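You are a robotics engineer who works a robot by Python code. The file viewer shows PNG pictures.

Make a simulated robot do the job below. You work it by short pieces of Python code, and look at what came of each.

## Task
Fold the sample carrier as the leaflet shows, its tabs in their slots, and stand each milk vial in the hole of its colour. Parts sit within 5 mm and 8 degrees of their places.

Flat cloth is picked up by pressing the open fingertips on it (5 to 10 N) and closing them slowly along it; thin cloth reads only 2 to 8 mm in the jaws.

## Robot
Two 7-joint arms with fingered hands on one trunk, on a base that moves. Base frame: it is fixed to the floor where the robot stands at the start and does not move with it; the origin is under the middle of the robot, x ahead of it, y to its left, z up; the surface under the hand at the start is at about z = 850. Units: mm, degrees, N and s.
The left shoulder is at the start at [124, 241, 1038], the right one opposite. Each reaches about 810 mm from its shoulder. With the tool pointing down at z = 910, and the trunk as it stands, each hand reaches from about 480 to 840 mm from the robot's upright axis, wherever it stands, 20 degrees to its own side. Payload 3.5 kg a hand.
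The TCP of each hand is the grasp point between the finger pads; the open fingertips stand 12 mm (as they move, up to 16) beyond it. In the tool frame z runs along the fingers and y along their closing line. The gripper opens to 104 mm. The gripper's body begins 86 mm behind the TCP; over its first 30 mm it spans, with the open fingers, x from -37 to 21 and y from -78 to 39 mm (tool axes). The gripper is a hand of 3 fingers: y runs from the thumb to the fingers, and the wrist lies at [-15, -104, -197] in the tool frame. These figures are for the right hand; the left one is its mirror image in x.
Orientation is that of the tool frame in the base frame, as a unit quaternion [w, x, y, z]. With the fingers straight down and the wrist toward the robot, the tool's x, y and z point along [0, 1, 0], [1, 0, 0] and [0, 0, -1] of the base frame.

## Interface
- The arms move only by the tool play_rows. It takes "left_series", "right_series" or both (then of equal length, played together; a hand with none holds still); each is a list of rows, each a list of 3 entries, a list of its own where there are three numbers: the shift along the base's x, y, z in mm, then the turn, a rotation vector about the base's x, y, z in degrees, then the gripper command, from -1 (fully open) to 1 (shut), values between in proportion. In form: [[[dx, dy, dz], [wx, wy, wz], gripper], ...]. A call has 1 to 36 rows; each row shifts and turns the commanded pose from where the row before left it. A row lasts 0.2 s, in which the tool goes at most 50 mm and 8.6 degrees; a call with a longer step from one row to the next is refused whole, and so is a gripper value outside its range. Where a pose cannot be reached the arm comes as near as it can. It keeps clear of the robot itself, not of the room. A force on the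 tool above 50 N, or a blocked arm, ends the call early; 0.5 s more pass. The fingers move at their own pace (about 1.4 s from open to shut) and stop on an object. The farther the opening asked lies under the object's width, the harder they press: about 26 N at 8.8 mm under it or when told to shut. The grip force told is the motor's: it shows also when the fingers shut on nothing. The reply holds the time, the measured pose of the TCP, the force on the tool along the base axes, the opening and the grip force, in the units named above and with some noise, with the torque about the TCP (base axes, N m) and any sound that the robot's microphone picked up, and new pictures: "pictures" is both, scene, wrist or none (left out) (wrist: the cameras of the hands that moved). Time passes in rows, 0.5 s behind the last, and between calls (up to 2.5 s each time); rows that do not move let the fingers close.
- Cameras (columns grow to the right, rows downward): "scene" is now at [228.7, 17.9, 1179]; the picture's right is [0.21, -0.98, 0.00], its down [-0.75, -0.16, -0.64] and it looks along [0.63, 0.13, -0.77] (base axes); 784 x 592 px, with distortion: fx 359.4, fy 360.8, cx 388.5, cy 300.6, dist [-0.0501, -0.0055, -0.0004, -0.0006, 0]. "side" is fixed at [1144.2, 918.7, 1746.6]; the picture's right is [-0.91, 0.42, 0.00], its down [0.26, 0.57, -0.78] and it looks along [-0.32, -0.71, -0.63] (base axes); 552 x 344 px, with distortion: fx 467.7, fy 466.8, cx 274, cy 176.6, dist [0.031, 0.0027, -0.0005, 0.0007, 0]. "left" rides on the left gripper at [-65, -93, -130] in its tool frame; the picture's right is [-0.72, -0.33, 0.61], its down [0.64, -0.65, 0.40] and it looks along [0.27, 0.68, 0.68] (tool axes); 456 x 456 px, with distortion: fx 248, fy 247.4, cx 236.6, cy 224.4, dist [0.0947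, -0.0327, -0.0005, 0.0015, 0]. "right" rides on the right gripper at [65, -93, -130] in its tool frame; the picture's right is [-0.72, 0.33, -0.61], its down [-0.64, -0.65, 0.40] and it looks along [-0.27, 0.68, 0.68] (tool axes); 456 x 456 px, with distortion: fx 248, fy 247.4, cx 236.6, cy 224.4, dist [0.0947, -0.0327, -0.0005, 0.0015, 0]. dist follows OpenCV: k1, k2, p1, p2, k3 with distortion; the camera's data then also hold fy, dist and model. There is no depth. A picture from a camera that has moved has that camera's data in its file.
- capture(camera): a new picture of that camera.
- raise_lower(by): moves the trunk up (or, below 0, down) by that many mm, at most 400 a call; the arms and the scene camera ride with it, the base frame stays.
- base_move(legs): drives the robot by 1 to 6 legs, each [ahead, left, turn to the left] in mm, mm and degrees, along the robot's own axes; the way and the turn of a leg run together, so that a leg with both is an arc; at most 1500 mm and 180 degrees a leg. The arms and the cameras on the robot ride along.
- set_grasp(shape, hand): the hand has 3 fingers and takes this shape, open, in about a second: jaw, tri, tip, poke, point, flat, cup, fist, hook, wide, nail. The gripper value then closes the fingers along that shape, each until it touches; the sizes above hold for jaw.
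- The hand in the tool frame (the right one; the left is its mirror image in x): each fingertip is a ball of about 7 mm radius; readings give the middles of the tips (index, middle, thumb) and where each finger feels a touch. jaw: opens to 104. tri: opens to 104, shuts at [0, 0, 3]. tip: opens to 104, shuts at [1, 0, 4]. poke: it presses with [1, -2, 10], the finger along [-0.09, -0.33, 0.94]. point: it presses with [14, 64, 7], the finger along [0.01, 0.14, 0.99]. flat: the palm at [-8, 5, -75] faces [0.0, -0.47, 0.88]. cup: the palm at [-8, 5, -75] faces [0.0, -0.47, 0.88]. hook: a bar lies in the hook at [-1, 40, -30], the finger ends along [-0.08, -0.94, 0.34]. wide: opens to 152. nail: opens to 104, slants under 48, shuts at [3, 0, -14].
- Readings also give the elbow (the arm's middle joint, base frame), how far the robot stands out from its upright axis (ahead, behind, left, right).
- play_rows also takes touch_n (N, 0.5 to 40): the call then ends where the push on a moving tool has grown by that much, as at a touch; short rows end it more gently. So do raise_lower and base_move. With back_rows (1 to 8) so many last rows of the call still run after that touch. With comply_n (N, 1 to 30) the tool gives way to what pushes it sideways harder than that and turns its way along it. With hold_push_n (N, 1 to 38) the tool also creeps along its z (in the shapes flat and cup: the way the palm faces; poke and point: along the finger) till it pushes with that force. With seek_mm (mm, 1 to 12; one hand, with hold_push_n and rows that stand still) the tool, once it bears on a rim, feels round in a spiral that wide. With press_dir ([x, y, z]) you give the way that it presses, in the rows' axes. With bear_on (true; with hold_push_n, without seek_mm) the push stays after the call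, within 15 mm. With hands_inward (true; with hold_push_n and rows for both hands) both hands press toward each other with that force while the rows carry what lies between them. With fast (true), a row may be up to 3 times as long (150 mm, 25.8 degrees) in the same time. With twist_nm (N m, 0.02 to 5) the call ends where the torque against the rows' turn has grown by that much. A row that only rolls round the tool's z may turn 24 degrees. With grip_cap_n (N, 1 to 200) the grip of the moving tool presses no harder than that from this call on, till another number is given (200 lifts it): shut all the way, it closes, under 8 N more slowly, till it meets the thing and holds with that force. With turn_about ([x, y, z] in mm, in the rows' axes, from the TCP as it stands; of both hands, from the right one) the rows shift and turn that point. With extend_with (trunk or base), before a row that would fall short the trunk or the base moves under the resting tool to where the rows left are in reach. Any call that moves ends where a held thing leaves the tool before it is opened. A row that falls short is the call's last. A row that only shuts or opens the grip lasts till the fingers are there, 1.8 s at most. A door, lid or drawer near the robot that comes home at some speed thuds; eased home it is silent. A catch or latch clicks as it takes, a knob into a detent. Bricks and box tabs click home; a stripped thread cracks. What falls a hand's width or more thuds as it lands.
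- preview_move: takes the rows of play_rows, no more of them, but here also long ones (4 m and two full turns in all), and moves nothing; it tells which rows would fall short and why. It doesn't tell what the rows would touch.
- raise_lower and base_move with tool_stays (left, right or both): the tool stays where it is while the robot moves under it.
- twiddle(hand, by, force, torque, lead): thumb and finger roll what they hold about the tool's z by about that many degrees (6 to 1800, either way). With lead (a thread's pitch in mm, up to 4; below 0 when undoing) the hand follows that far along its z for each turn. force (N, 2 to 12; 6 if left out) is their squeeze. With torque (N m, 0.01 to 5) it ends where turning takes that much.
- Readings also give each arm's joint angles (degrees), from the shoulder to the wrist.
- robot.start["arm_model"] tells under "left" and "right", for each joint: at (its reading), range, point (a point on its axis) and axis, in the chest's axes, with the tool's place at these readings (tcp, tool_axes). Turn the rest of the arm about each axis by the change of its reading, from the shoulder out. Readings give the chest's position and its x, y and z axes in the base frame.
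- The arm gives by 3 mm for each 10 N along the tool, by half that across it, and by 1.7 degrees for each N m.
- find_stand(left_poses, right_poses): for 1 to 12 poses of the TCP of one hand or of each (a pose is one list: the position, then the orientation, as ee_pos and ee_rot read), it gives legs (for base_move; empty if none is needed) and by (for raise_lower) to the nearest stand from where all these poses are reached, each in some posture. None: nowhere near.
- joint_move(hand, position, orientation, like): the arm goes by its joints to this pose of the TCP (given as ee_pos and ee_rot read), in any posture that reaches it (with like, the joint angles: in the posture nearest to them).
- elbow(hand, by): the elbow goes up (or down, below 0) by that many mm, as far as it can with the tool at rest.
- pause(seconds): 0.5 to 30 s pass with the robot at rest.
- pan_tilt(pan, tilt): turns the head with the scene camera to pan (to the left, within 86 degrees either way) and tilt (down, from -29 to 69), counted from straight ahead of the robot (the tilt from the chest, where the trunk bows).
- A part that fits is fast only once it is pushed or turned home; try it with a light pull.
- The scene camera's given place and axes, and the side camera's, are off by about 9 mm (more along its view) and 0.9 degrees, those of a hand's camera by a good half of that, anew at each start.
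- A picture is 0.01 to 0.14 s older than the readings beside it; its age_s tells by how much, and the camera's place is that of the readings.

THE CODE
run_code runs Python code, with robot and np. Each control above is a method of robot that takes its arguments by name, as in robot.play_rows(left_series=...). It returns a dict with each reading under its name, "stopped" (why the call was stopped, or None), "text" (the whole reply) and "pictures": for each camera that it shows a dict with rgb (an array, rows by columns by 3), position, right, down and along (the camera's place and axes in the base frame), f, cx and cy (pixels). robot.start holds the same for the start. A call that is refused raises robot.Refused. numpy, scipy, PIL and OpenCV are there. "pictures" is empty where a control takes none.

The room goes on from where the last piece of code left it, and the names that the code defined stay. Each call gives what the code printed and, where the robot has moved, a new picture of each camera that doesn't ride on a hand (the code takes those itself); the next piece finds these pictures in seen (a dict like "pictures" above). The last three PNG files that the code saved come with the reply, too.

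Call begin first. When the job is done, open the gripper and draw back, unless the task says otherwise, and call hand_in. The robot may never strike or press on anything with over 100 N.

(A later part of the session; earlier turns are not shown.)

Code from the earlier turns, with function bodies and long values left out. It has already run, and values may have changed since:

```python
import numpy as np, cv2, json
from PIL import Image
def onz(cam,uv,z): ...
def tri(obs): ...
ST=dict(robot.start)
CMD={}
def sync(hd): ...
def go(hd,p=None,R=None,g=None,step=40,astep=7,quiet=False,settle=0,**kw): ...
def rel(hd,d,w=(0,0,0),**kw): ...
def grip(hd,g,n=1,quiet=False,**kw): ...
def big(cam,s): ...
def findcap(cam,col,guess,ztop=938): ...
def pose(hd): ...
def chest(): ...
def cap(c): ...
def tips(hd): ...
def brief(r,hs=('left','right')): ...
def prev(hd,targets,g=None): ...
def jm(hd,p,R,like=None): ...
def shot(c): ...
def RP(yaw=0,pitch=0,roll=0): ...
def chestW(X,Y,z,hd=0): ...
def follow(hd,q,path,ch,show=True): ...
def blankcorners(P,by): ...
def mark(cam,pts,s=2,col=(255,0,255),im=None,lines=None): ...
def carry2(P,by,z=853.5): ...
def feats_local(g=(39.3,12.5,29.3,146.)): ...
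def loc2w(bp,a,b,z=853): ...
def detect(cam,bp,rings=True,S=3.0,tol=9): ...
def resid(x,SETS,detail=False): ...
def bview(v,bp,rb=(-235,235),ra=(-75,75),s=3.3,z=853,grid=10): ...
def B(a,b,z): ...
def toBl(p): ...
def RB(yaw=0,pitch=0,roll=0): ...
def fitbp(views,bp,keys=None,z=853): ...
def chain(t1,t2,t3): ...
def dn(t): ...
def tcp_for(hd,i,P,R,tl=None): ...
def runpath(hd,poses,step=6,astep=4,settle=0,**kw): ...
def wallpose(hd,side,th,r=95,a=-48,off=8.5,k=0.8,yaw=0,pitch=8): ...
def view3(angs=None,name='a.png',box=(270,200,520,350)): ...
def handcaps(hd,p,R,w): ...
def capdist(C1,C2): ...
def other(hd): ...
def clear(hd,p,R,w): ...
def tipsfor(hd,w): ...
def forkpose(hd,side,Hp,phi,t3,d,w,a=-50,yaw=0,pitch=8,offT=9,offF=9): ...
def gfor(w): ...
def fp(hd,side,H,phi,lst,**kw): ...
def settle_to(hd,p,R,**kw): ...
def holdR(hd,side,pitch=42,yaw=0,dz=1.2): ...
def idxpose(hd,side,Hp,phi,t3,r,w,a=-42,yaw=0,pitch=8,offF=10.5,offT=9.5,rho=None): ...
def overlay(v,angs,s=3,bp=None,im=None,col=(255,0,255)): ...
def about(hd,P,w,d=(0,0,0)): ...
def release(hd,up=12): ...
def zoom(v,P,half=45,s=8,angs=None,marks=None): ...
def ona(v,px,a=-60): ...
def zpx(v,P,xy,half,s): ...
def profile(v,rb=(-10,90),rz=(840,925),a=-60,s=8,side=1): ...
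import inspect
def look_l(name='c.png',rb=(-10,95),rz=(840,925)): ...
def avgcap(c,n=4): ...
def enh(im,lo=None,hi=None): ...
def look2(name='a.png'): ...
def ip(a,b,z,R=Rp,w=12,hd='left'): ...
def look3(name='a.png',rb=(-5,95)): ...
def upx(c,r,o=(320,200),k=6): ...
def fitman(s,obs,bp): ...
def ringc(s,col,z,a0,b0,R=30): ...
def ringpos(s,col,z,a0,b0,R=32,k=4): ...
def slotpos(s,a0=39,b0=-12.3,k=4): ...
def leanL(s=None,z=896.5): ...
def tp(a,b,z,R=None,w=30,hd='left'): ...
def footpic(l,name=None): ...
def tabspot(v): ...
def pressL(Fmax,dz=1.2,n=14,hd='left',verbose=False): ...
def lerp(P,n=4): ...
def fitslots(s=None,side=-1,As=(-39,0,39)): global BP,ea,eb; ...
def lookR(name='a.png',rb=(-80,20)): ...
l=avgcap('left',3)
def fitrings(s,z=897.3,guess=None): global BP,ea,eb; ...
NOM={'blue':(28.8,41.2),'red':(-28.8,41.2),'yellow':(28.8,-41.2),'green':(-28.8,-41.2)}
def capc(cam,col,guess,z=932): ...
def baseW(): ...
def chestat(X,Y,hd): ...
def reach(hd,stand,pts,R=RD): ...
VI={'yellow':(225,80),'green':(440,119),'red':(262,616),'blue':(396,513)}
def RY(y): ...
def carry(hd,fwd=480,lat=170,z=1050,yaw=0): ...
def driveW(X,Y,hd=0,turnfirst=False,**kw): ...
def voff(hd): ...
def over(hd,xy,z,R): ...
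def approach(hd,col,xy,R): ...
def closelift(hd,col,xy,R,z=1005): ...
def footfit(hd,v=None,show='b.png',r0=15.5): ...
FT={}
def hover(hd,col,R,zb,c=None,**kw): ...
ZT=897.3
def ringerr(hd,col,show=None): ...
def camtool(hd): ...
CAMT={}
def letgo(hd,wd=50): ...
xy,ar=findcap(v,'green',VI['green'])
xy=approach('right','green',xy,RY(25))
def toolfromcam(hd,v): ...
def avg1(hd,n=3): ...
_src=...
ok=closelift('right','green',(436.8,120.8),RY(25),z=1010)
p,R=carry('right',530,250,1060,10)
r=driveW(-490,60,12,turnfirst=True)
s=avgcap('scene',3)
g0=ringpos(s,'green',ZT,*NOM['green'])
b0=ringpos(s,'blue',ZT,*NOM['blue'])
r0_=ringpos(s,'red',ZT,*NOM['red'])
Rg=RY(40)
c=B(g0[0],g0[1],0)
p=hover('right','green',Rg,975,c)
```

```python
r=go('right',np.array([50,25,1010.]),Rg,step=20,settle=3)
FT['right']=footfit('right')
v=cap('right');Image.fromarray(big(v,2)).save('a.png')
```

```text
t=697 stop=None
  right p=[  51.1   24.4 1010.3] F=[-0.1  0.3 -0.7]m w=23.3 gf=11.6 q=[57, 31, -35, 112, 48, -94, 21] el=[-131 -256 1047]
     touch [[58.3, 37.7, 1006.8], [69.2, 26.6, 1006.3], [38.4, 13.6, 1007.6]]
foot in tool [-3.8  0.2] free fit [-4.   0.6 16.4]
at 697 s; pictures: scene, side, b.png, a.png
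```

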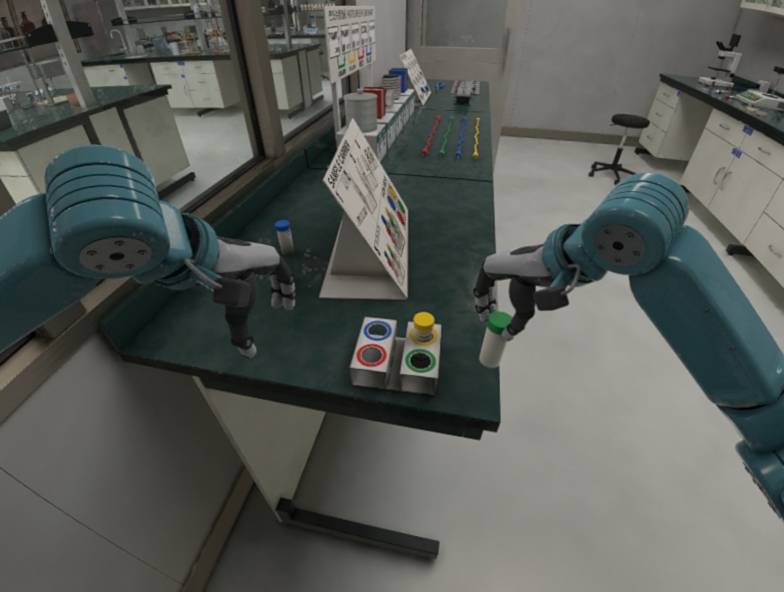

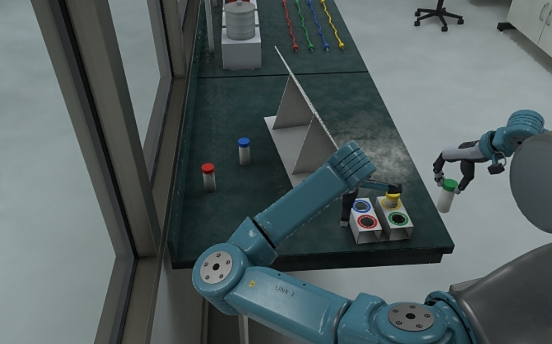

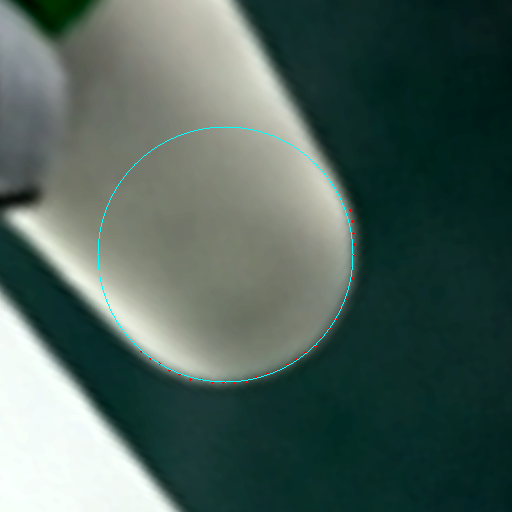

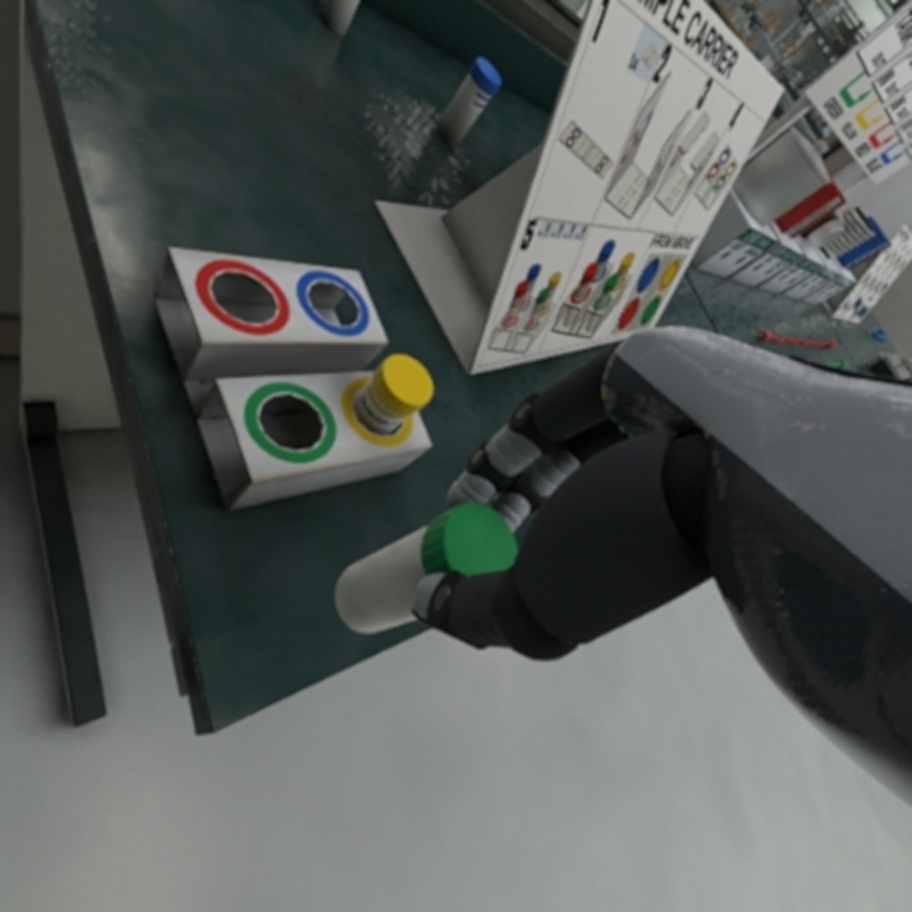

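```python
def toring(hd,col,R,c):
    p=hover(hd,col,R,925,c);r=go(hd,p,R,step=12,settle=2,quiet=True);sync(hd)
    r=settle_to(hd,hover(hd,col,R,912,c),R,step=5)
    e,z=ringerr(hd,col)
    if np.linalg.norm(e)>7: print('large error');return False
    r=rel(hd,e*0.8+[0,0,902-z],step=3,settle=3,touch_n=2,quiet=True)
    if r['stopped']: brief(r,(hd,));return False
    for i in range(3):
        e,z=ringerr(hd,col,'a.png')
        if np.linalg.norm(e)<0.9: break
        r=rel(hd,e*0.7,step=0.7,settle=3,quiet=True)
    return True
toring('right','green',Rg,c)
```

```text
t=701 stop=None
  right p=[ 55.4 128.6 992.8] F=[-0.2  0.2 -0.8]m w=23.7 gf=12.1 q=[62, 16, -45, 100, 37, -91, 26] el=[-114 -172 1049]
     touch [[61.7, 140.7, 989.1], [72.8, 130.6, 988.7], [42.3, 117.9, 989.9]]
ring [-28.9 -41.3  22.8] foot z 912.6 err [0.1 2.8]
ring [-28.9 -39.3  23.3] foot z 901.8 err [-0.4  1.3]
ring [-30.  -39.8  23.4] foot z 901.0 err [-0.2  0.2]
at 704 s; pictures: scene, side, a.png
```

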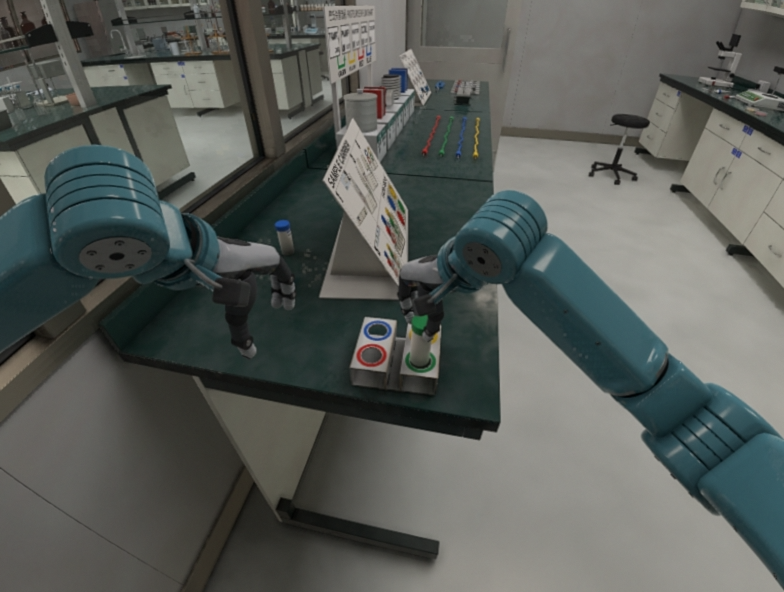

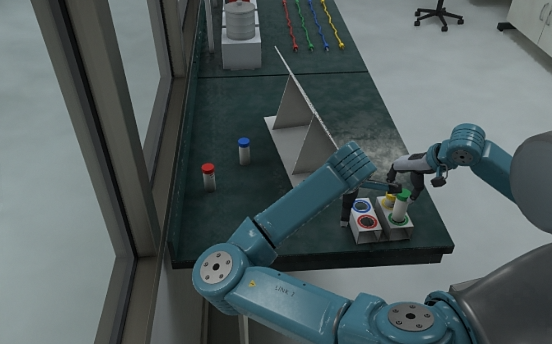

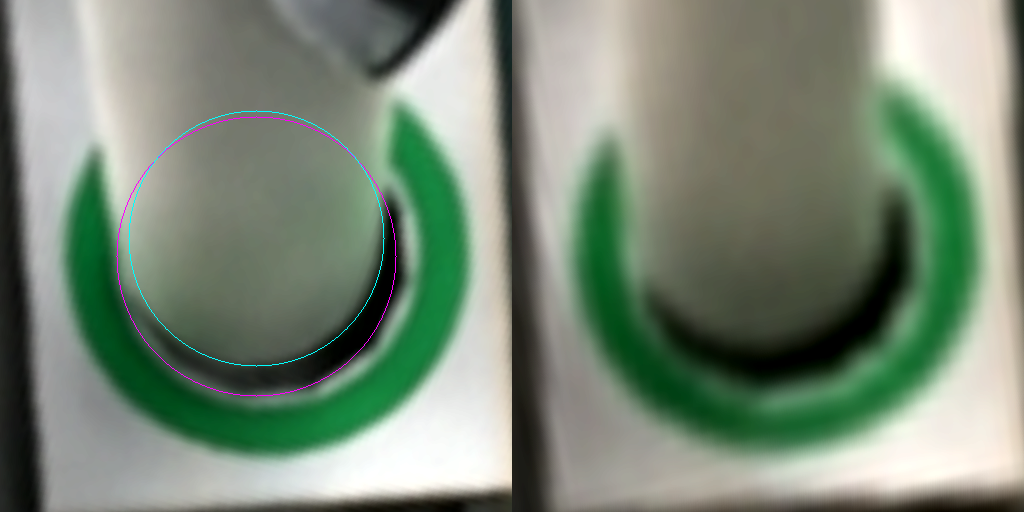

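```python
def sinkin(hd,col):
    r=rel(hd,[0,0,-12],step=2,settle=2,touch_n=2)
    e,z=ringerr(hd,col,'b.png')
    if r['stopped'] or z>893: return False
    r=rel(hd,[0,0,853-z+6],step=4,touch_n=2.5,quiet=True)
    if not r['stopped']: r=rel(hd,[0,0,-12],step=1.2,touch_n=2)
    else: print('early stop',r['stopped'])
    r=grip(hd,1,n=3)
    z=(pose(hd)[0]+pose(hd)[1]@FT[hd])[2];print('foot z',z.round(1))
    Image.fromarray(big(cap(hd),2)).save('a.png');return z<856
r=rel('right',[0.3,-1.3,0],step=0.7,settle=3,quiet=True)
print(sinkin('right','green'))
```

```text
t=707 stop=None
  right p=[ 55.9 129.7 969.8] F=[ 0.2 -0.1 -0.2]m w=23.5 gf=11.5 q=[60, 16, -46, 99, 35, -88, 26] el=[-121 -174 1037]
     touch [[62.6, 141.0, 965.7], [72.9, 130.7, 966.0], [42.0, 118.2, 966.7]]
ring [-28.2 -40.4  23.2] foot z 889.5 err [-0.6  1.6]
t=711 stop=stopped in row 8 (right hand): the force on the tool changed by as much as was asked; the commanded pose now lies on the row's line, as far along as the tool got
  right p=[ 54.7 131.  934.7] F=[ 0.4 -0.2  0.8] w=23.9 gf=12.1 q=[56, 16, -48, 98, 33, -84, 25] el=[-131 -179 1019]
     touch [[62.2, 143.0, 930.8], [71.9, 131.6, 930.3], [42.1, 119.4, 932.1]]
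t=711 stop=None
  right p=[ 54.4 131.2 934. ] F=[0.3 0.3 0.7]m w=23.9 gf=11.8 q=[56, 17, -48, 98, 33, -84, 25] el=[-131 -179 1019]
     touch [[62.1, 143.3, 929.4], [71.3, 132.6, 930.1], [40.8, 118.4, 931.3]]
foot z 853.1
True
at 711 s; pictures: scene, side, b.png, a.png
```

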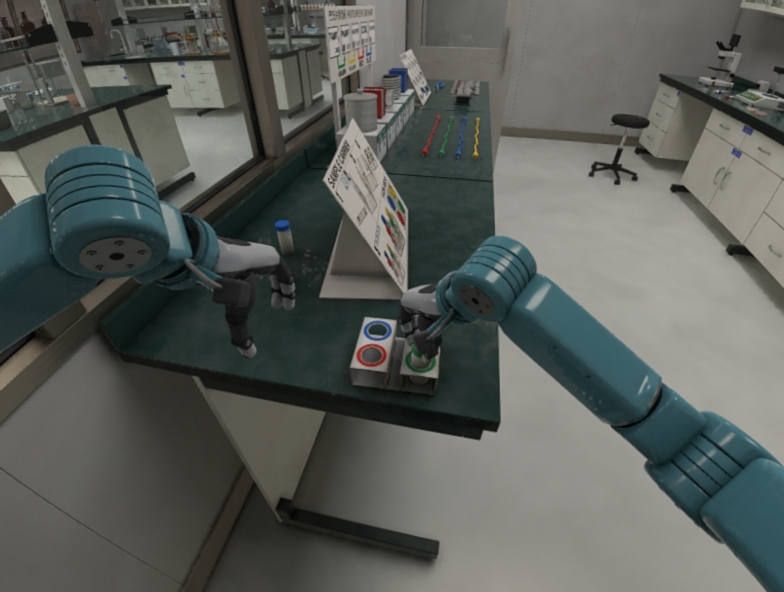

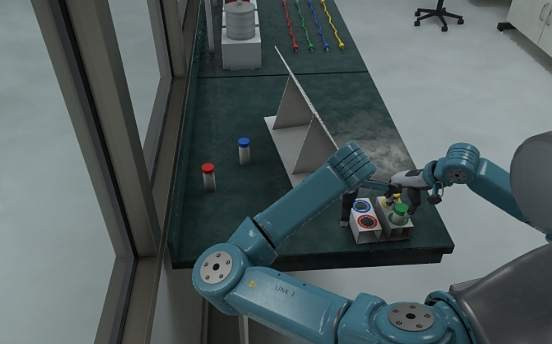

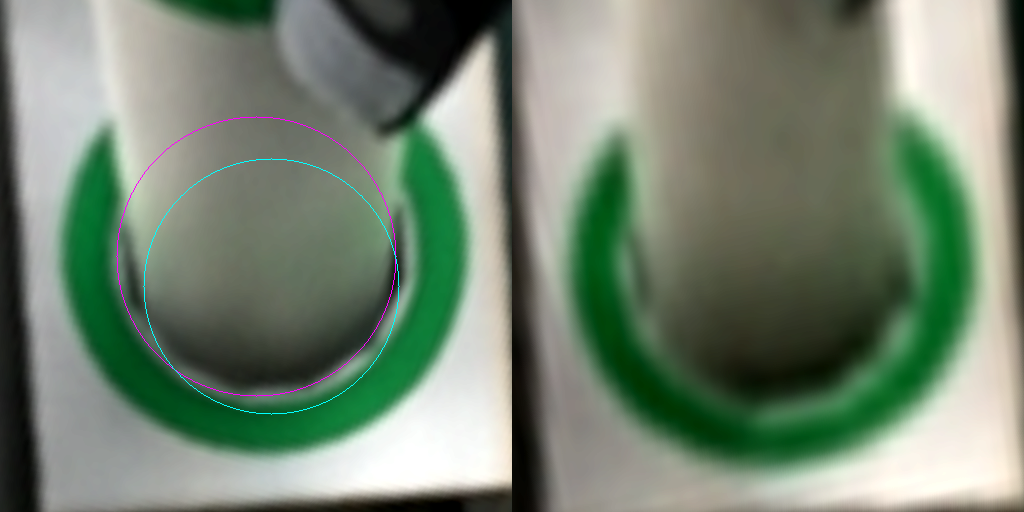

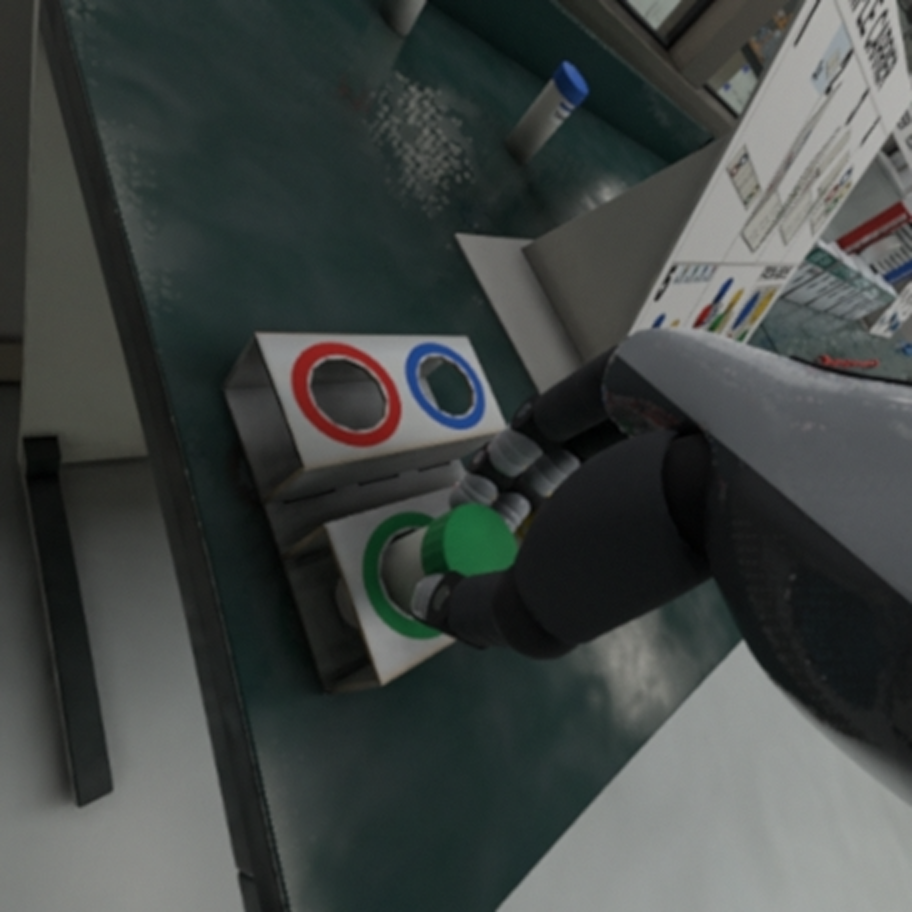

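```python
letgo('right',44)
v=cap('right');Image.fromarray(big(v,2)).save('a.png')
r=rel('right',[0,0,35],step=15,quiet=True)
p,R=carry('right',500,260,1050,0)
r=go('right',p,R,step=30)
s=avgcap('scene',2)
Image.fromarray(enh(cv2.resize(s['rgb'][290:410,325:465],None,fx=6,fy=6,interpolation=cv2.INTER_CUBIC),10,200)).save('b.png')
print(capc(s,'blue',(396,513)))
# leaflet top corners
print(tri([(s,(323,180)),(cap('side'),(331,138))]))
for st in((-285,130,-5),(-285,100,0),(-300,110,0)):
    reach('left',st,[(396,513,932),(396,513,1030),(330,500,1030)],RY(10))
```

```text
t=713 stop=None
  right p=[ 54.5 131.2 933.9] F=[-0.   0.2  0.2]m w=43.8 gf=0.1 q=[56, 17, -48, 98, 33, -84, 25] el=[-131 -179 1019]
t=716 stop=None
  right p=[  55.7  131.5 1009.9] F=[-0.1 -0.4 -0.1]m w=43.9 gf=0.1 q=[64, 15, -44, 100, 38, -93, 26] el=[-110 -162 1057]
t=719 stop=None
  right p=[  52.3  -96.5 1050.4] F=[ 0.3 -0.8 -0.1] w=43.9 gf=0.1 q=[57, 47, -29, 122, 49, -102, 43] el=[-159 -334 1084]
[375.8 515.8]
(array([ 122.9,  297.4, 1143.1]), array([18.7, 18.7]))
   left (-285, 130, -5) (396, 513, 932) [70, 51, -58, 69, 52, -61, 32] e 0 0 [  17.  567. 1121.]
   left (-285, 130, -5) (396, 513, 1030) [80, 51, -55, 71, 55, -74, 28] e 0 0 [  26.  569. 1158.]
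   left (-285, 130, -5) (330, 500, 1030) [75, 63, -55, 94, 57, -77, 40] e 0 0 [ -22.  611. 1159.]
   left (-285, 100, 0) (396, 513, 932) [74, 42, -57, 57, 53, -59, 22] e 0 0 [  11.  527. 1122.]
   left (-285, 100, 0) (396, 513, 1030) [84, 43, -55, 59, 55, -71, 20] e 0 0 [  19.  531. 1163.]
   left (-285, 100, 0) (330, 500, 1030) [77, 56, -55, 85, 56, -76, 33] e 0 0 [ -32.  579. 1153.]
   left (-300, 110, 0) (396, 513, 932) [76, 38, -58, 51, 53, -58, 21] e 0 0 [  11.  519. 1125.]
   left (-300, 110, 0) (396, 513, 1030) [85, 39, -56, 53, 54, -70, 19] e 0 0 [  17.  524. 1167.]
   left (-300, 110, 0) (330, 500, 1030) [78, 52, -55, 81, 55, -76, 33] e 0 0 [ -33.  577. 1152.]
at 719 s; pictures: scene, side, a.png, b.png
```

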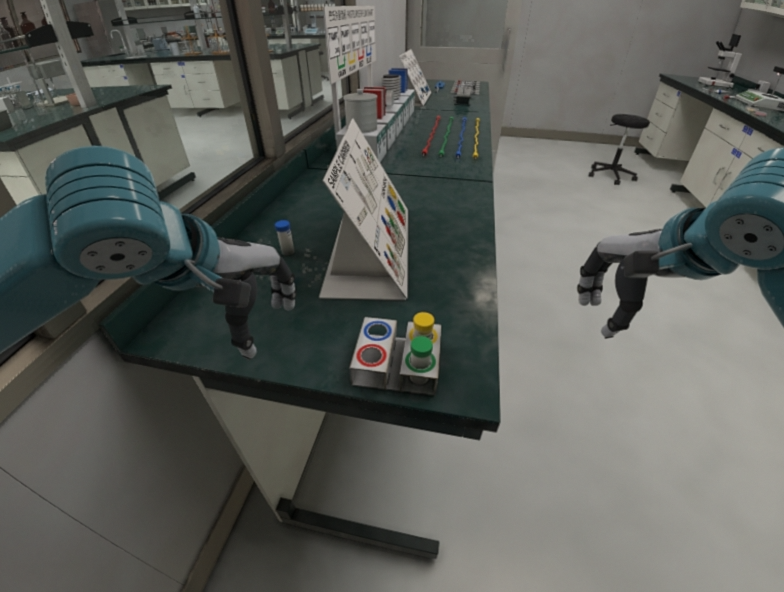

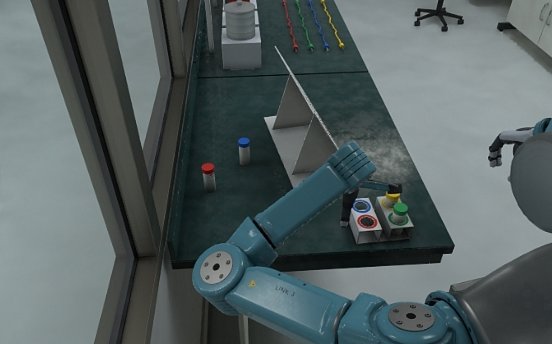

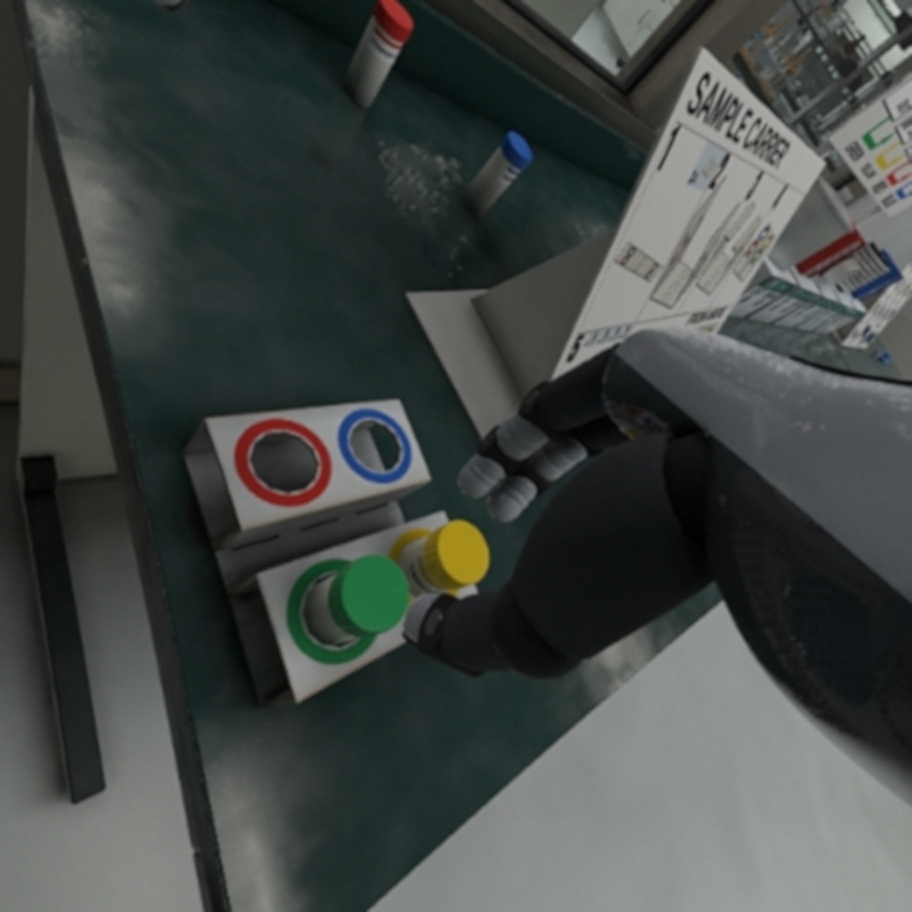

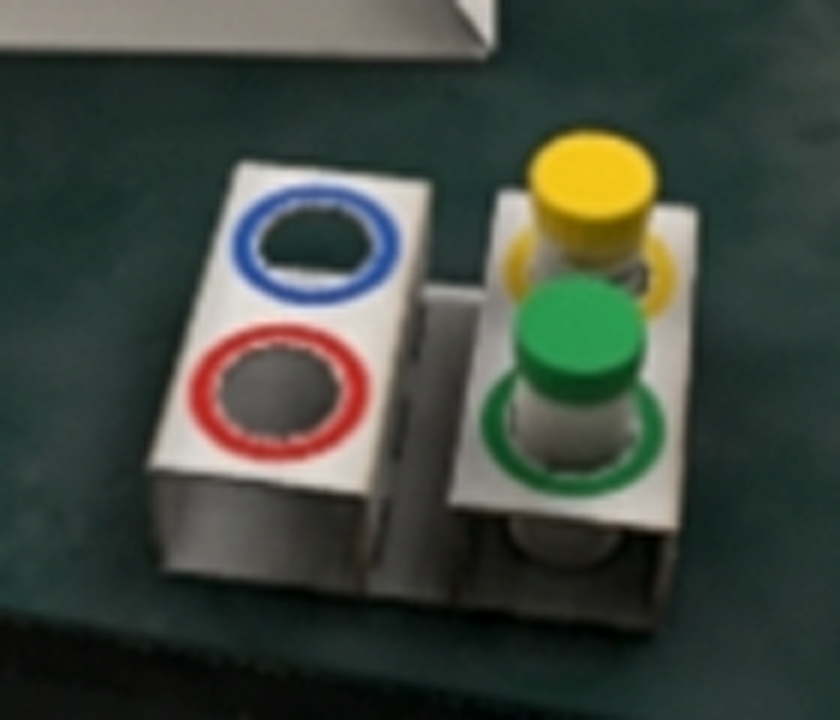

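```python
T1,e1=tri([(s,(322.5,180)),(v,(351,24))]);T2,e2=tri([(s,(352,118)),(v,(412,81))]);print(T1.round(),e1,T2.round(),e2)
print(onz(s,(319,297),850).round(),onz(s,(408,298),850).round(),onz(v,(203,146),850).round())
def segd(P,A,Bb):
    d=Bb-A;t=np.clip((P-A)@d/(d@d),0,1);return np.linalg.norm(P-A-t*d)
def leafclear(hd,p,R,w=72):
    best=1e9
    for a,b,r_ in handcaps(hd,np.array(p,float),R,w):
        for t in np.linspace(0,1,5):
            P=a+(b-a)*t
            best=min(best,segd(P,T1,T2)-r_,segd(P,T1,np.array([253,197,850.]))-r_)
    return round(best)
for yaw in(0,10,20):
    print(yaw,[leafclear('left',p,RY(yaw)) for p in((385,515,932),(385,515,1030),(300,505,1030),(200,490,1030),(120,480,1040))])
```

```text
[ 231.  333. 1116.] [1.3 1.3] [ 622.  399. 1120.] [0.2 0.2]
[227. 374. 850.] [265. 182. 850.] [231. 380. 850.]
0 [84, 88, 93, 133, 146]
10 [67, 72, 76, 122, 153]
20 [53, 58, 62, 103, 157]
at 719 s; pictures: none, as the robot has not moved
```

```python
r=driveW(-500,95,0,turnfirst=True);brief(r,('left',));assert not r['stopped']
x,y,h0=baseW()
P=[(np.array([60,370,1045.]),RY(0)),(np.array([155,497,1035.]),RY(3))]
follow('left',np.array(ST['left_joint angles'],float),lerp([CMD['left']]+P,3),chest())
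print([leafclear('left',p,R) for p,R in lerp([CMD['left']]+P,3)])
prev('left',P)
```

```text
base [-499.9   95.8   -0. ] None
t=721 stop=None
  left p=[ -18.9  252.4 1050.4] F=[-0.9 -0.1 -0.1] w=69.2 gf=0.1 q=[77, 44, -56, 125, 56, -93, 53] el=[-210  531 1134]
    [76, 48, -55, 119, 56, -90, 50] e 0 0 el [-224.  547. 1139.]
    [75, 50, -54, 114, 56, -88, 47] e 0 0 el [-233.  557. 1141.]
    [76, 52, -54, 107, 55, -86, 44] e 0 0 el [-238.  562. 1144.]
    [76, 52, -53, 96, 56, -81, 36] e 0 0 el [-239.  563. 1146.]
    [78, 51, -53, 84, 58, -77, 27] e 0 0 el [-232.  558. 1150.]
    [80, 47, -53, 68, 59, -72, 17] e 0 0 el [-217.  545. 1156.]
[166, 139, 119, 111, 124, 152]
every row is in reach
at 721 s; pictures: scene, side
```

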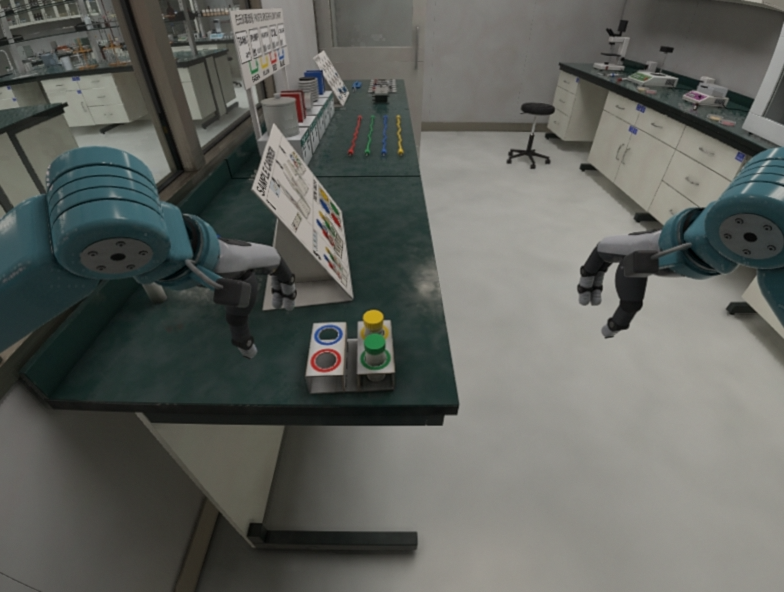

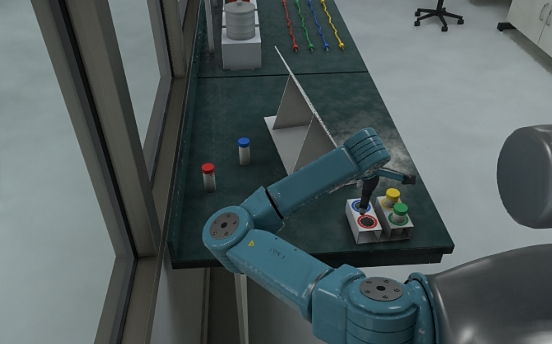

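```python
r=runpath('left',[(P[0][0],P[0][1],gfor(72)),P[1]],step=25,settle=2);brief(r,('left',))
l=cap('left');print(findcap(l,'blue',(385,515)),findcap(l,'red',(255,615)))
r=driveW(-305,96,0);brief(r,('left',))
l=cap('left');xy,ar=findcap(l,'blue',(385,515));print(xy,ar)
Image.fromarray(big(l,2)).save('a.png')
```

```text
t=724 stop=None
  left p=[ 151.9  496.2 1035. ] F=[ 0.4  0.1 -0.1]m w=71.2 gf=0.2 q=[80, 47, -52, 69, 59, -73, 17] el=[-218  547 1152]
Traceback (most recent call last):
  File "code164", line 2, in <module>
    l=cap('left');print(findcap(l,'blue',(385,515)),findcap(l,'red',(255,615)))
                                                    ~~~~~~~^^^^^^^^^^^^^^^^^^^
  File "code14", line 15, in findcap
    k=min(ks,key=lambda i:np.linalg.norm(cen[i]-g)-np.sqrt(st[i,4]))
ValueError: min() iterable argument is empty
at 724 s; pictures: scene, side
```

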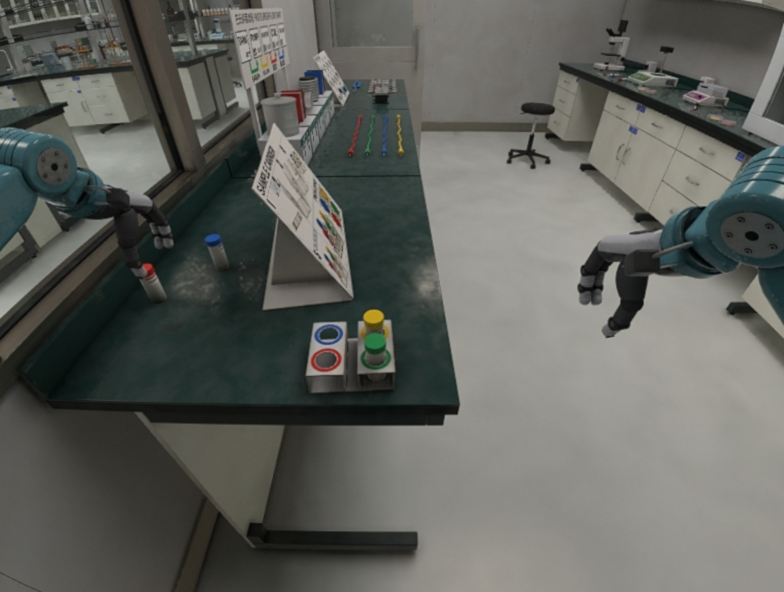

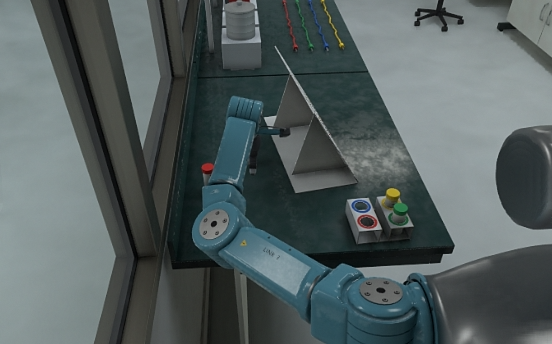

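```python
s=cap('scene');VI['blue']=tuple(capc(s,'blue',(385,515)));print(VI['blue'])
r=driveW(-305,98,0);brief(r,('left',));print(leafclear('left',*pose('left')))
l=cap('left');Image.fromarray(big(l,2)).save('a.png')
xy,ar=findcap(l,'blue',VI['blue']);print(xy,ar)
```

```text
(np.float64(374.6338263577991), np.float64(514.2933513768347))
base [-308.2  101.1    0.3] None
t=726 stop=None
  left p=[ 345.5  500.1 1035.4] F=[-0.2  1.1  0.9] w=71.2 gf=0.0 q=[80, 47, -52, 69, 59, -73, 17] el=[ -23  549 1153]
79
[378.5 516.7] 1.0248156158892057
at 726 s; pictures: scene, side, a.png
```

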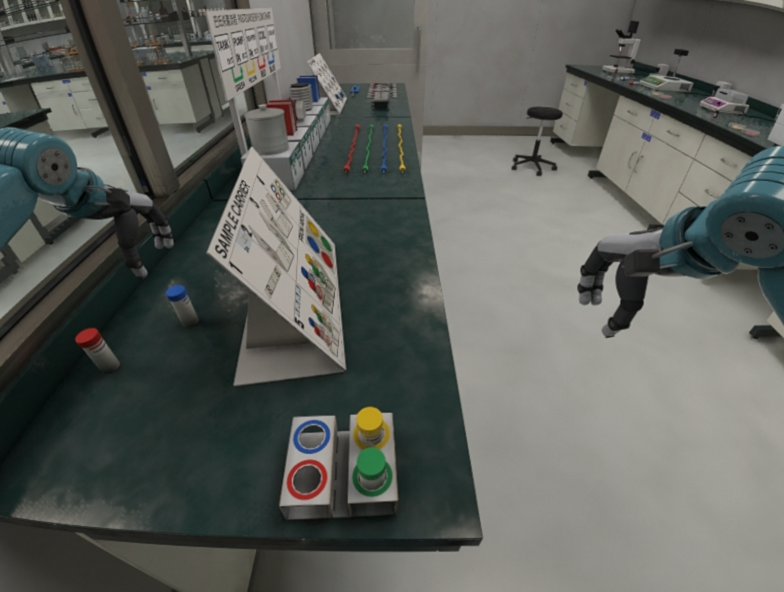

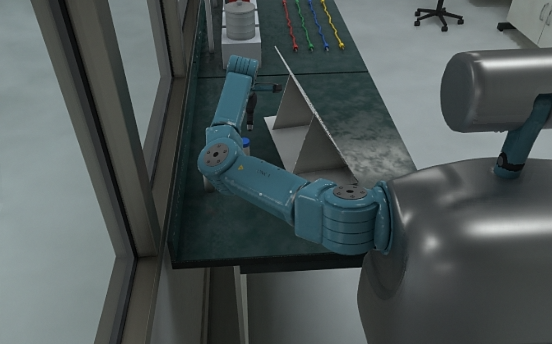

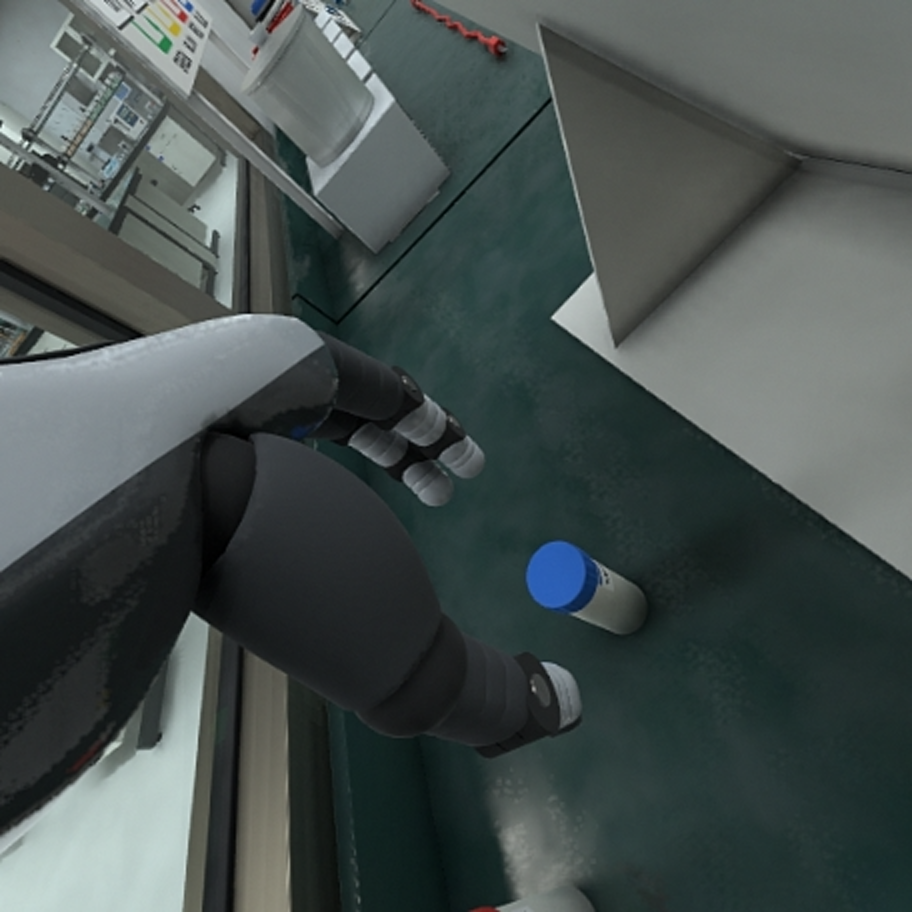

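```python
xy=approach('left','blue',xy,RY(3))
```

```text
975 [382.5 514.  974.9] [378.1 515.3] 1.02
955 [380.5 512.3 955. ] [378.1 515. ] 1.01
t=731 stop=None
  left p=[381.1 513.3 932.6] F=[ 0.3  0.1 -0.2]m w=71.2 gf=0.0 q=[75, 38, -53, 49, 57, -58, 7] el=[  -1  513 1121]
cap [376.4 514.9] 0.98 in tool [ 1.8 -4.5  0. ]
at 731 s; pictures: scene, side, a.png
```

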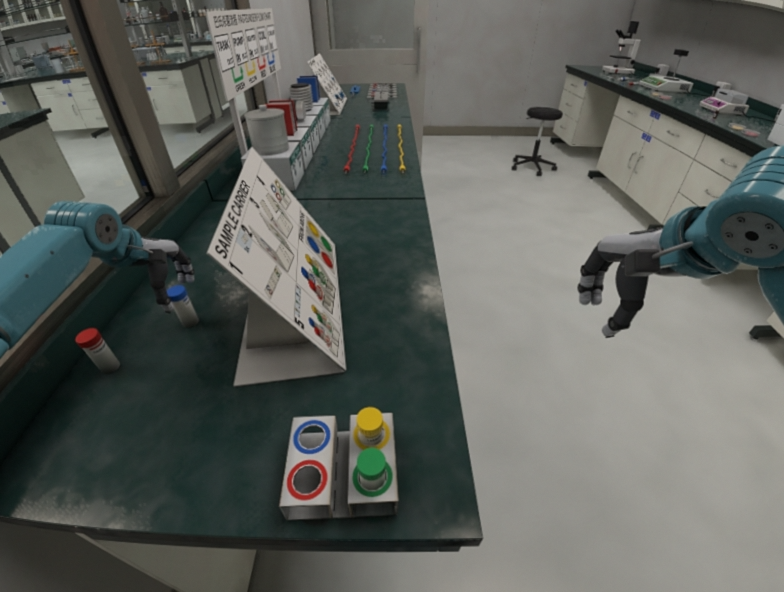

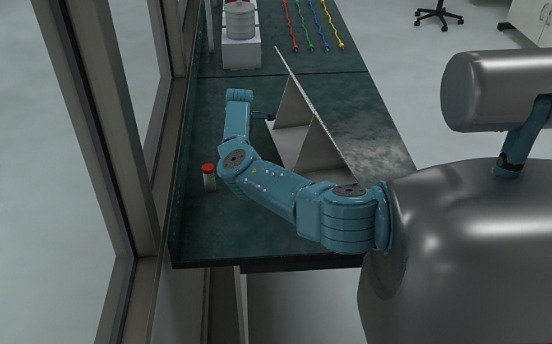

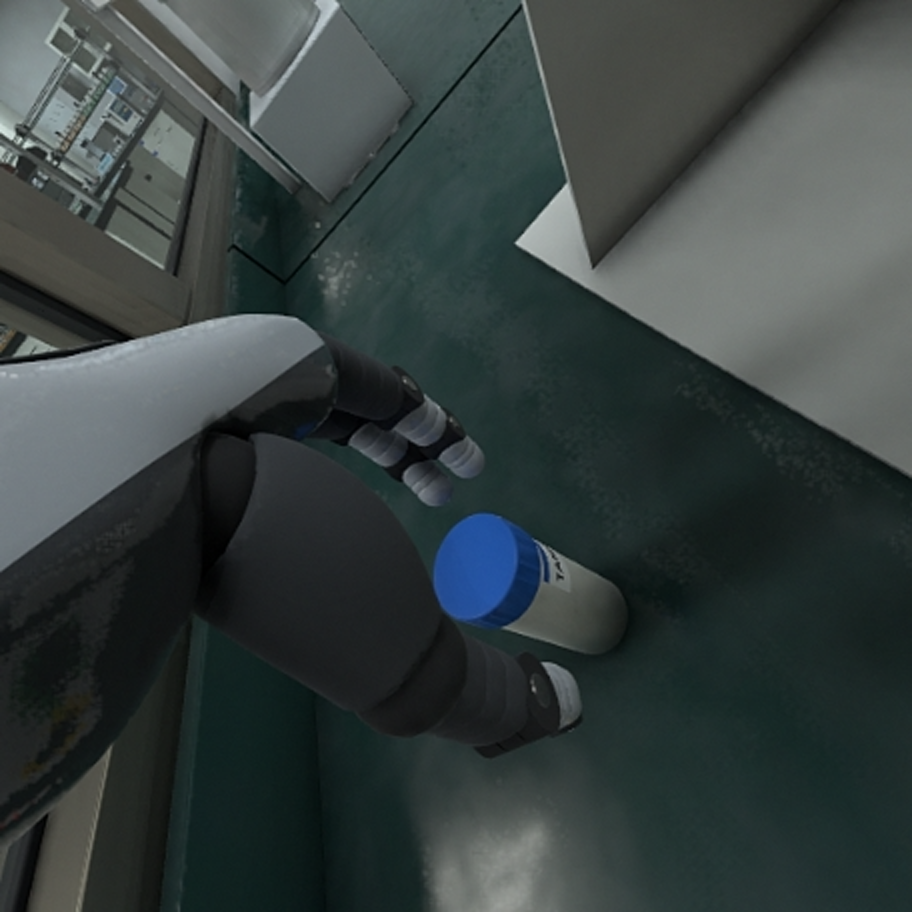

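```python
exec(inspect.getsource(closelift).replace("xy,931,R","xy,932.5,R"))
ok=closelift('left','blue',(376.6,515.0),RY(3),z=1050)
if ok: FT['left']=footfit('left')
```

```text
t=736 stop=None
  left p=[379.4 513.9 932.2] F=[ 0.2 -0.2  0.1]m w=27.1 gf=9.8 q=[74, 39, -53, 50, 57, -58, 8] el=[  -6  515 1120]
     touch [[392.4, 510.8, 928.3], [394.4, 526.1, 928.3], [361.0, 514.2, 928.6]]
tips z [928.3 928.1 929.7]
t=739 stop=None
  left p=[ 381.3  514.  1050.3] F=[ 0.  -0.1 -0.8]m w=25.5 gf=11.3 q=[87, 40, -52, 52, 58, -71, 8] el=[   6  519 1174]
     touch [[394.5, 509.5, 1046.8], [395.2, 525.3, 1046.1], [363.1, 514.8, 1047.3]]
foot in tool [ 1.5 -0.9] free fit [ 1.6 -0.8 16.2]
at 739 s; pictures: scene, side, a.png, b.png
```

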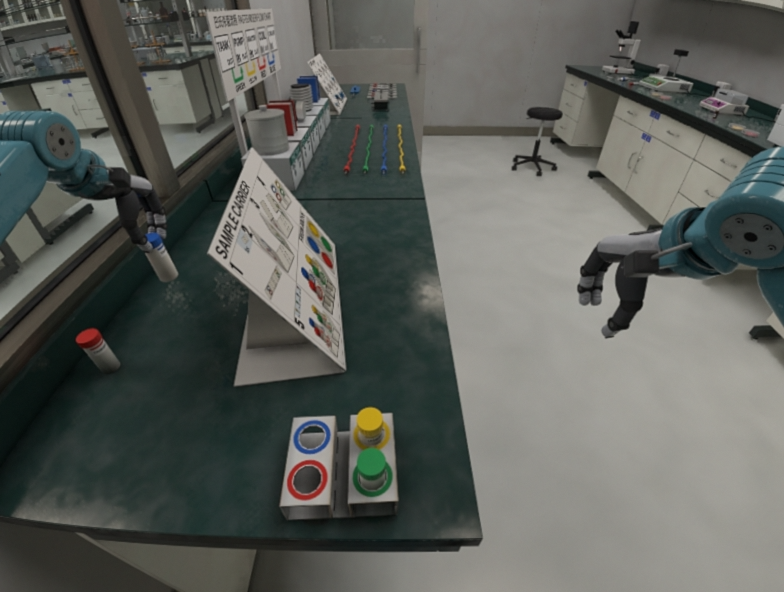

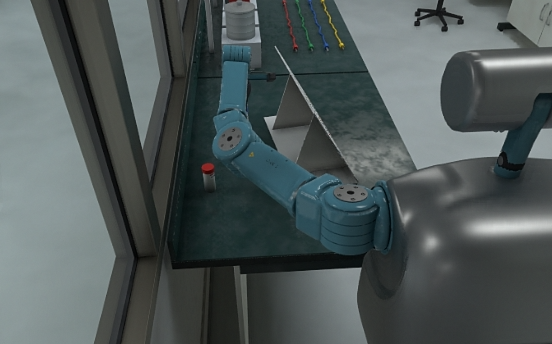

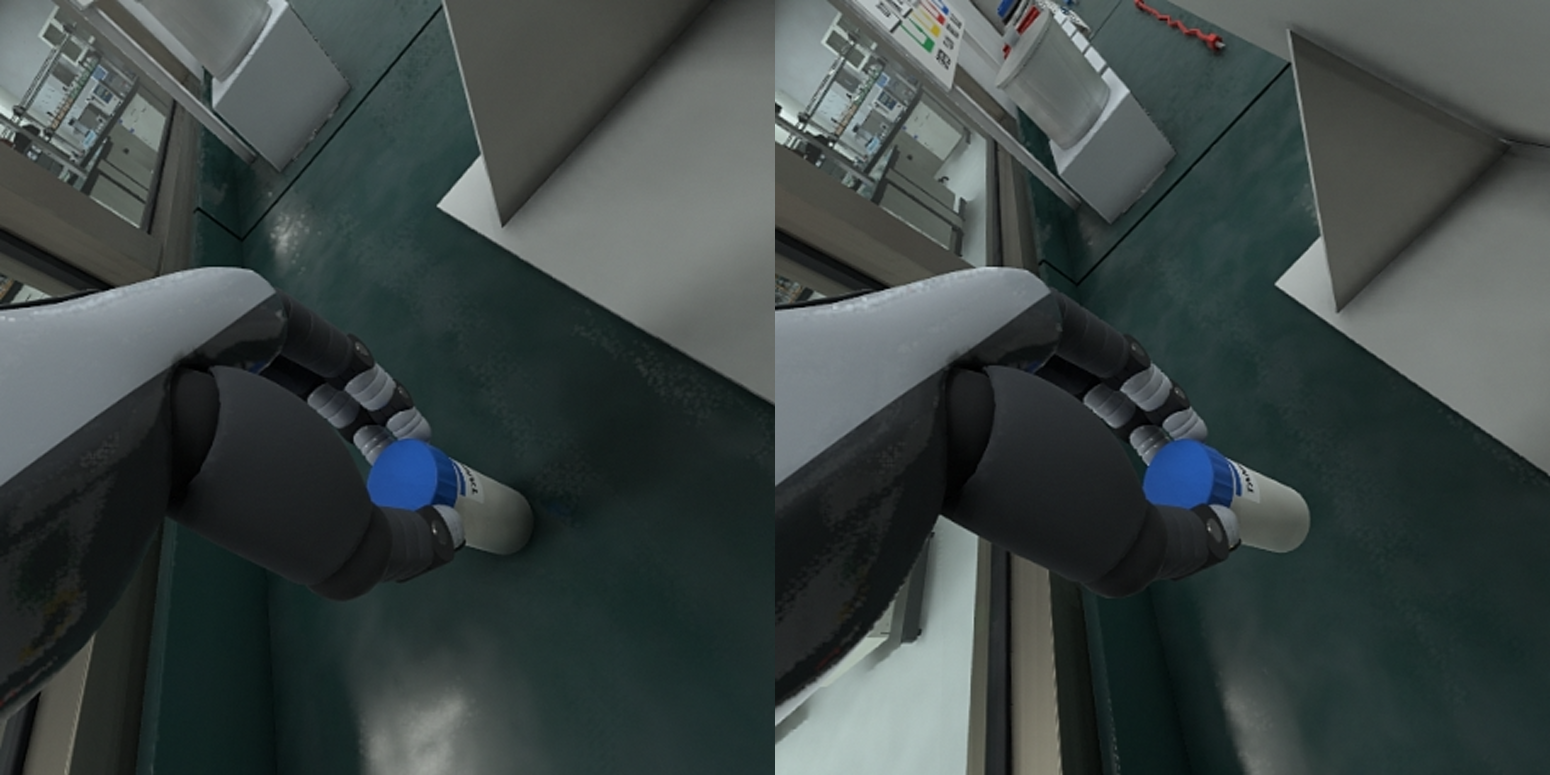

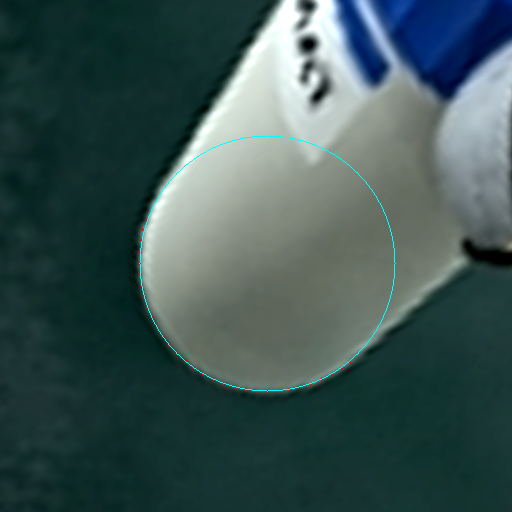

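```python
r=driveW(-520,95,0);brief(r,('left',));assert not r['stopped']
s=avgcap('scene',3);b0=ringpos(s,'blue',ZT,*NOM['blue']);r0_=ringpos(s,'red',ZT,*NOM['red']);print(b0,r0_)
c=B(b0[0],b0[1],0);Rb=RY(-15)
P=[(np.array([85,400,1050.]),RY(-5)),(np.array([75,310,1020.]),Rb)]
PP=lerp([CMD['left']]+P+[(hover('left','blue',Rb,925,c),Rb),(hover('left','blue',Rb,853,c),Rb)],3)
print([leafclear('left',p,R,30) for p,R in PP],[clear('left',p,R,30)[0] for p,R in PP])
follow('left',np.array(ST['left_joint angles'],float),PP,chest())
r=runpath('left',P,step=20,settle=3);brief(r,('left',))
FT['left']=footfit('left')
```

```text
base [-516.8   98.     0.2] None
t=741 stop=None
  left p=[ 166.1  507.7 1049.7] F=[-0.4  0.6  0. ] w=25.5 gf=11.9 q=[86, 40, -52, 52, 58, -71, 8] el=[-208  511 1172]
     touch [[179.5, 503.4, 1045.9], [180.8, 518.2, 1045.6], [148.8, 508.0, 1047.0]]
[28.6 41.2 22. ] [-29.6  41.3  22.2]
[134, 117, 116, 111, 110, 111, 102, 100, 106, 101, 96, 93] [469.8, 431.5, 394.2, 369.9, 346.1, 322.9, 294.3, 267.0, 241.4, 246.0, 252.3, 260.4]
    [82, 45, -52, 68, 59, -75, 16] e 0 0 el [-227.  532. 1160.]
    [80, 48, -52, 81, 59, -77, 22] e 0 0 el [-240.  544. 1152.]
    [78, 49, -52, 91, 59, -80, 28] e 0 0 el [-247.  550. 1147.]
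    [77, 47, -53, 93, 58, -79, 29] e 0 0 el [-241.  542. 1141.]
    [76, 45, -54, 95, 58, -78, 29] e 0 0 el [-234.  532. 1135.]
    [75, 42, -56, 96, 57, -78, 29] e 0 0 el [-226.  521. 1129.]
    [77, 36, -57, 92, 54, -78, 31] e 0 0 el [-209.  496. 1127.]
    [78, 31, -59, 88, 51, -78, 33] e 0 0 el [-193.  469. 1126.]
    [79, 25, -61, 82, 49, -77, 34] e 0 0 el [-180.  440. 1127.]
    [77, 25, -62, 82, 48, -75, 34] e 0 0 el [-184.  441. 1116.]
    [74, 25, -62, 82, 46, -72, 35] e 0 0 el [-188.  441. 1105.]
    [72, 25, -63, 81, 44, -69, 35] e 0 0 el [-191.  440. 1094.]
t=744 stop=None
  left p=[  75.   309.2 1019.1] F=[ 0.   0.2 -0.9]m w=25.8 gf=11.9 q=[75, 42, -55, 95, 56, -78, 29] el=[-227  519 1128]
     touch [[86.3, 301.8, 1015.6], [91.6, 314.9, 1015.9], [59.3, 314.1, 1016.0]]
foot in tool [ 3.6 -1.2] free fit [ 3.7 -1.2 16. ]
at 744 s; pictures: scene, side, b.png
```

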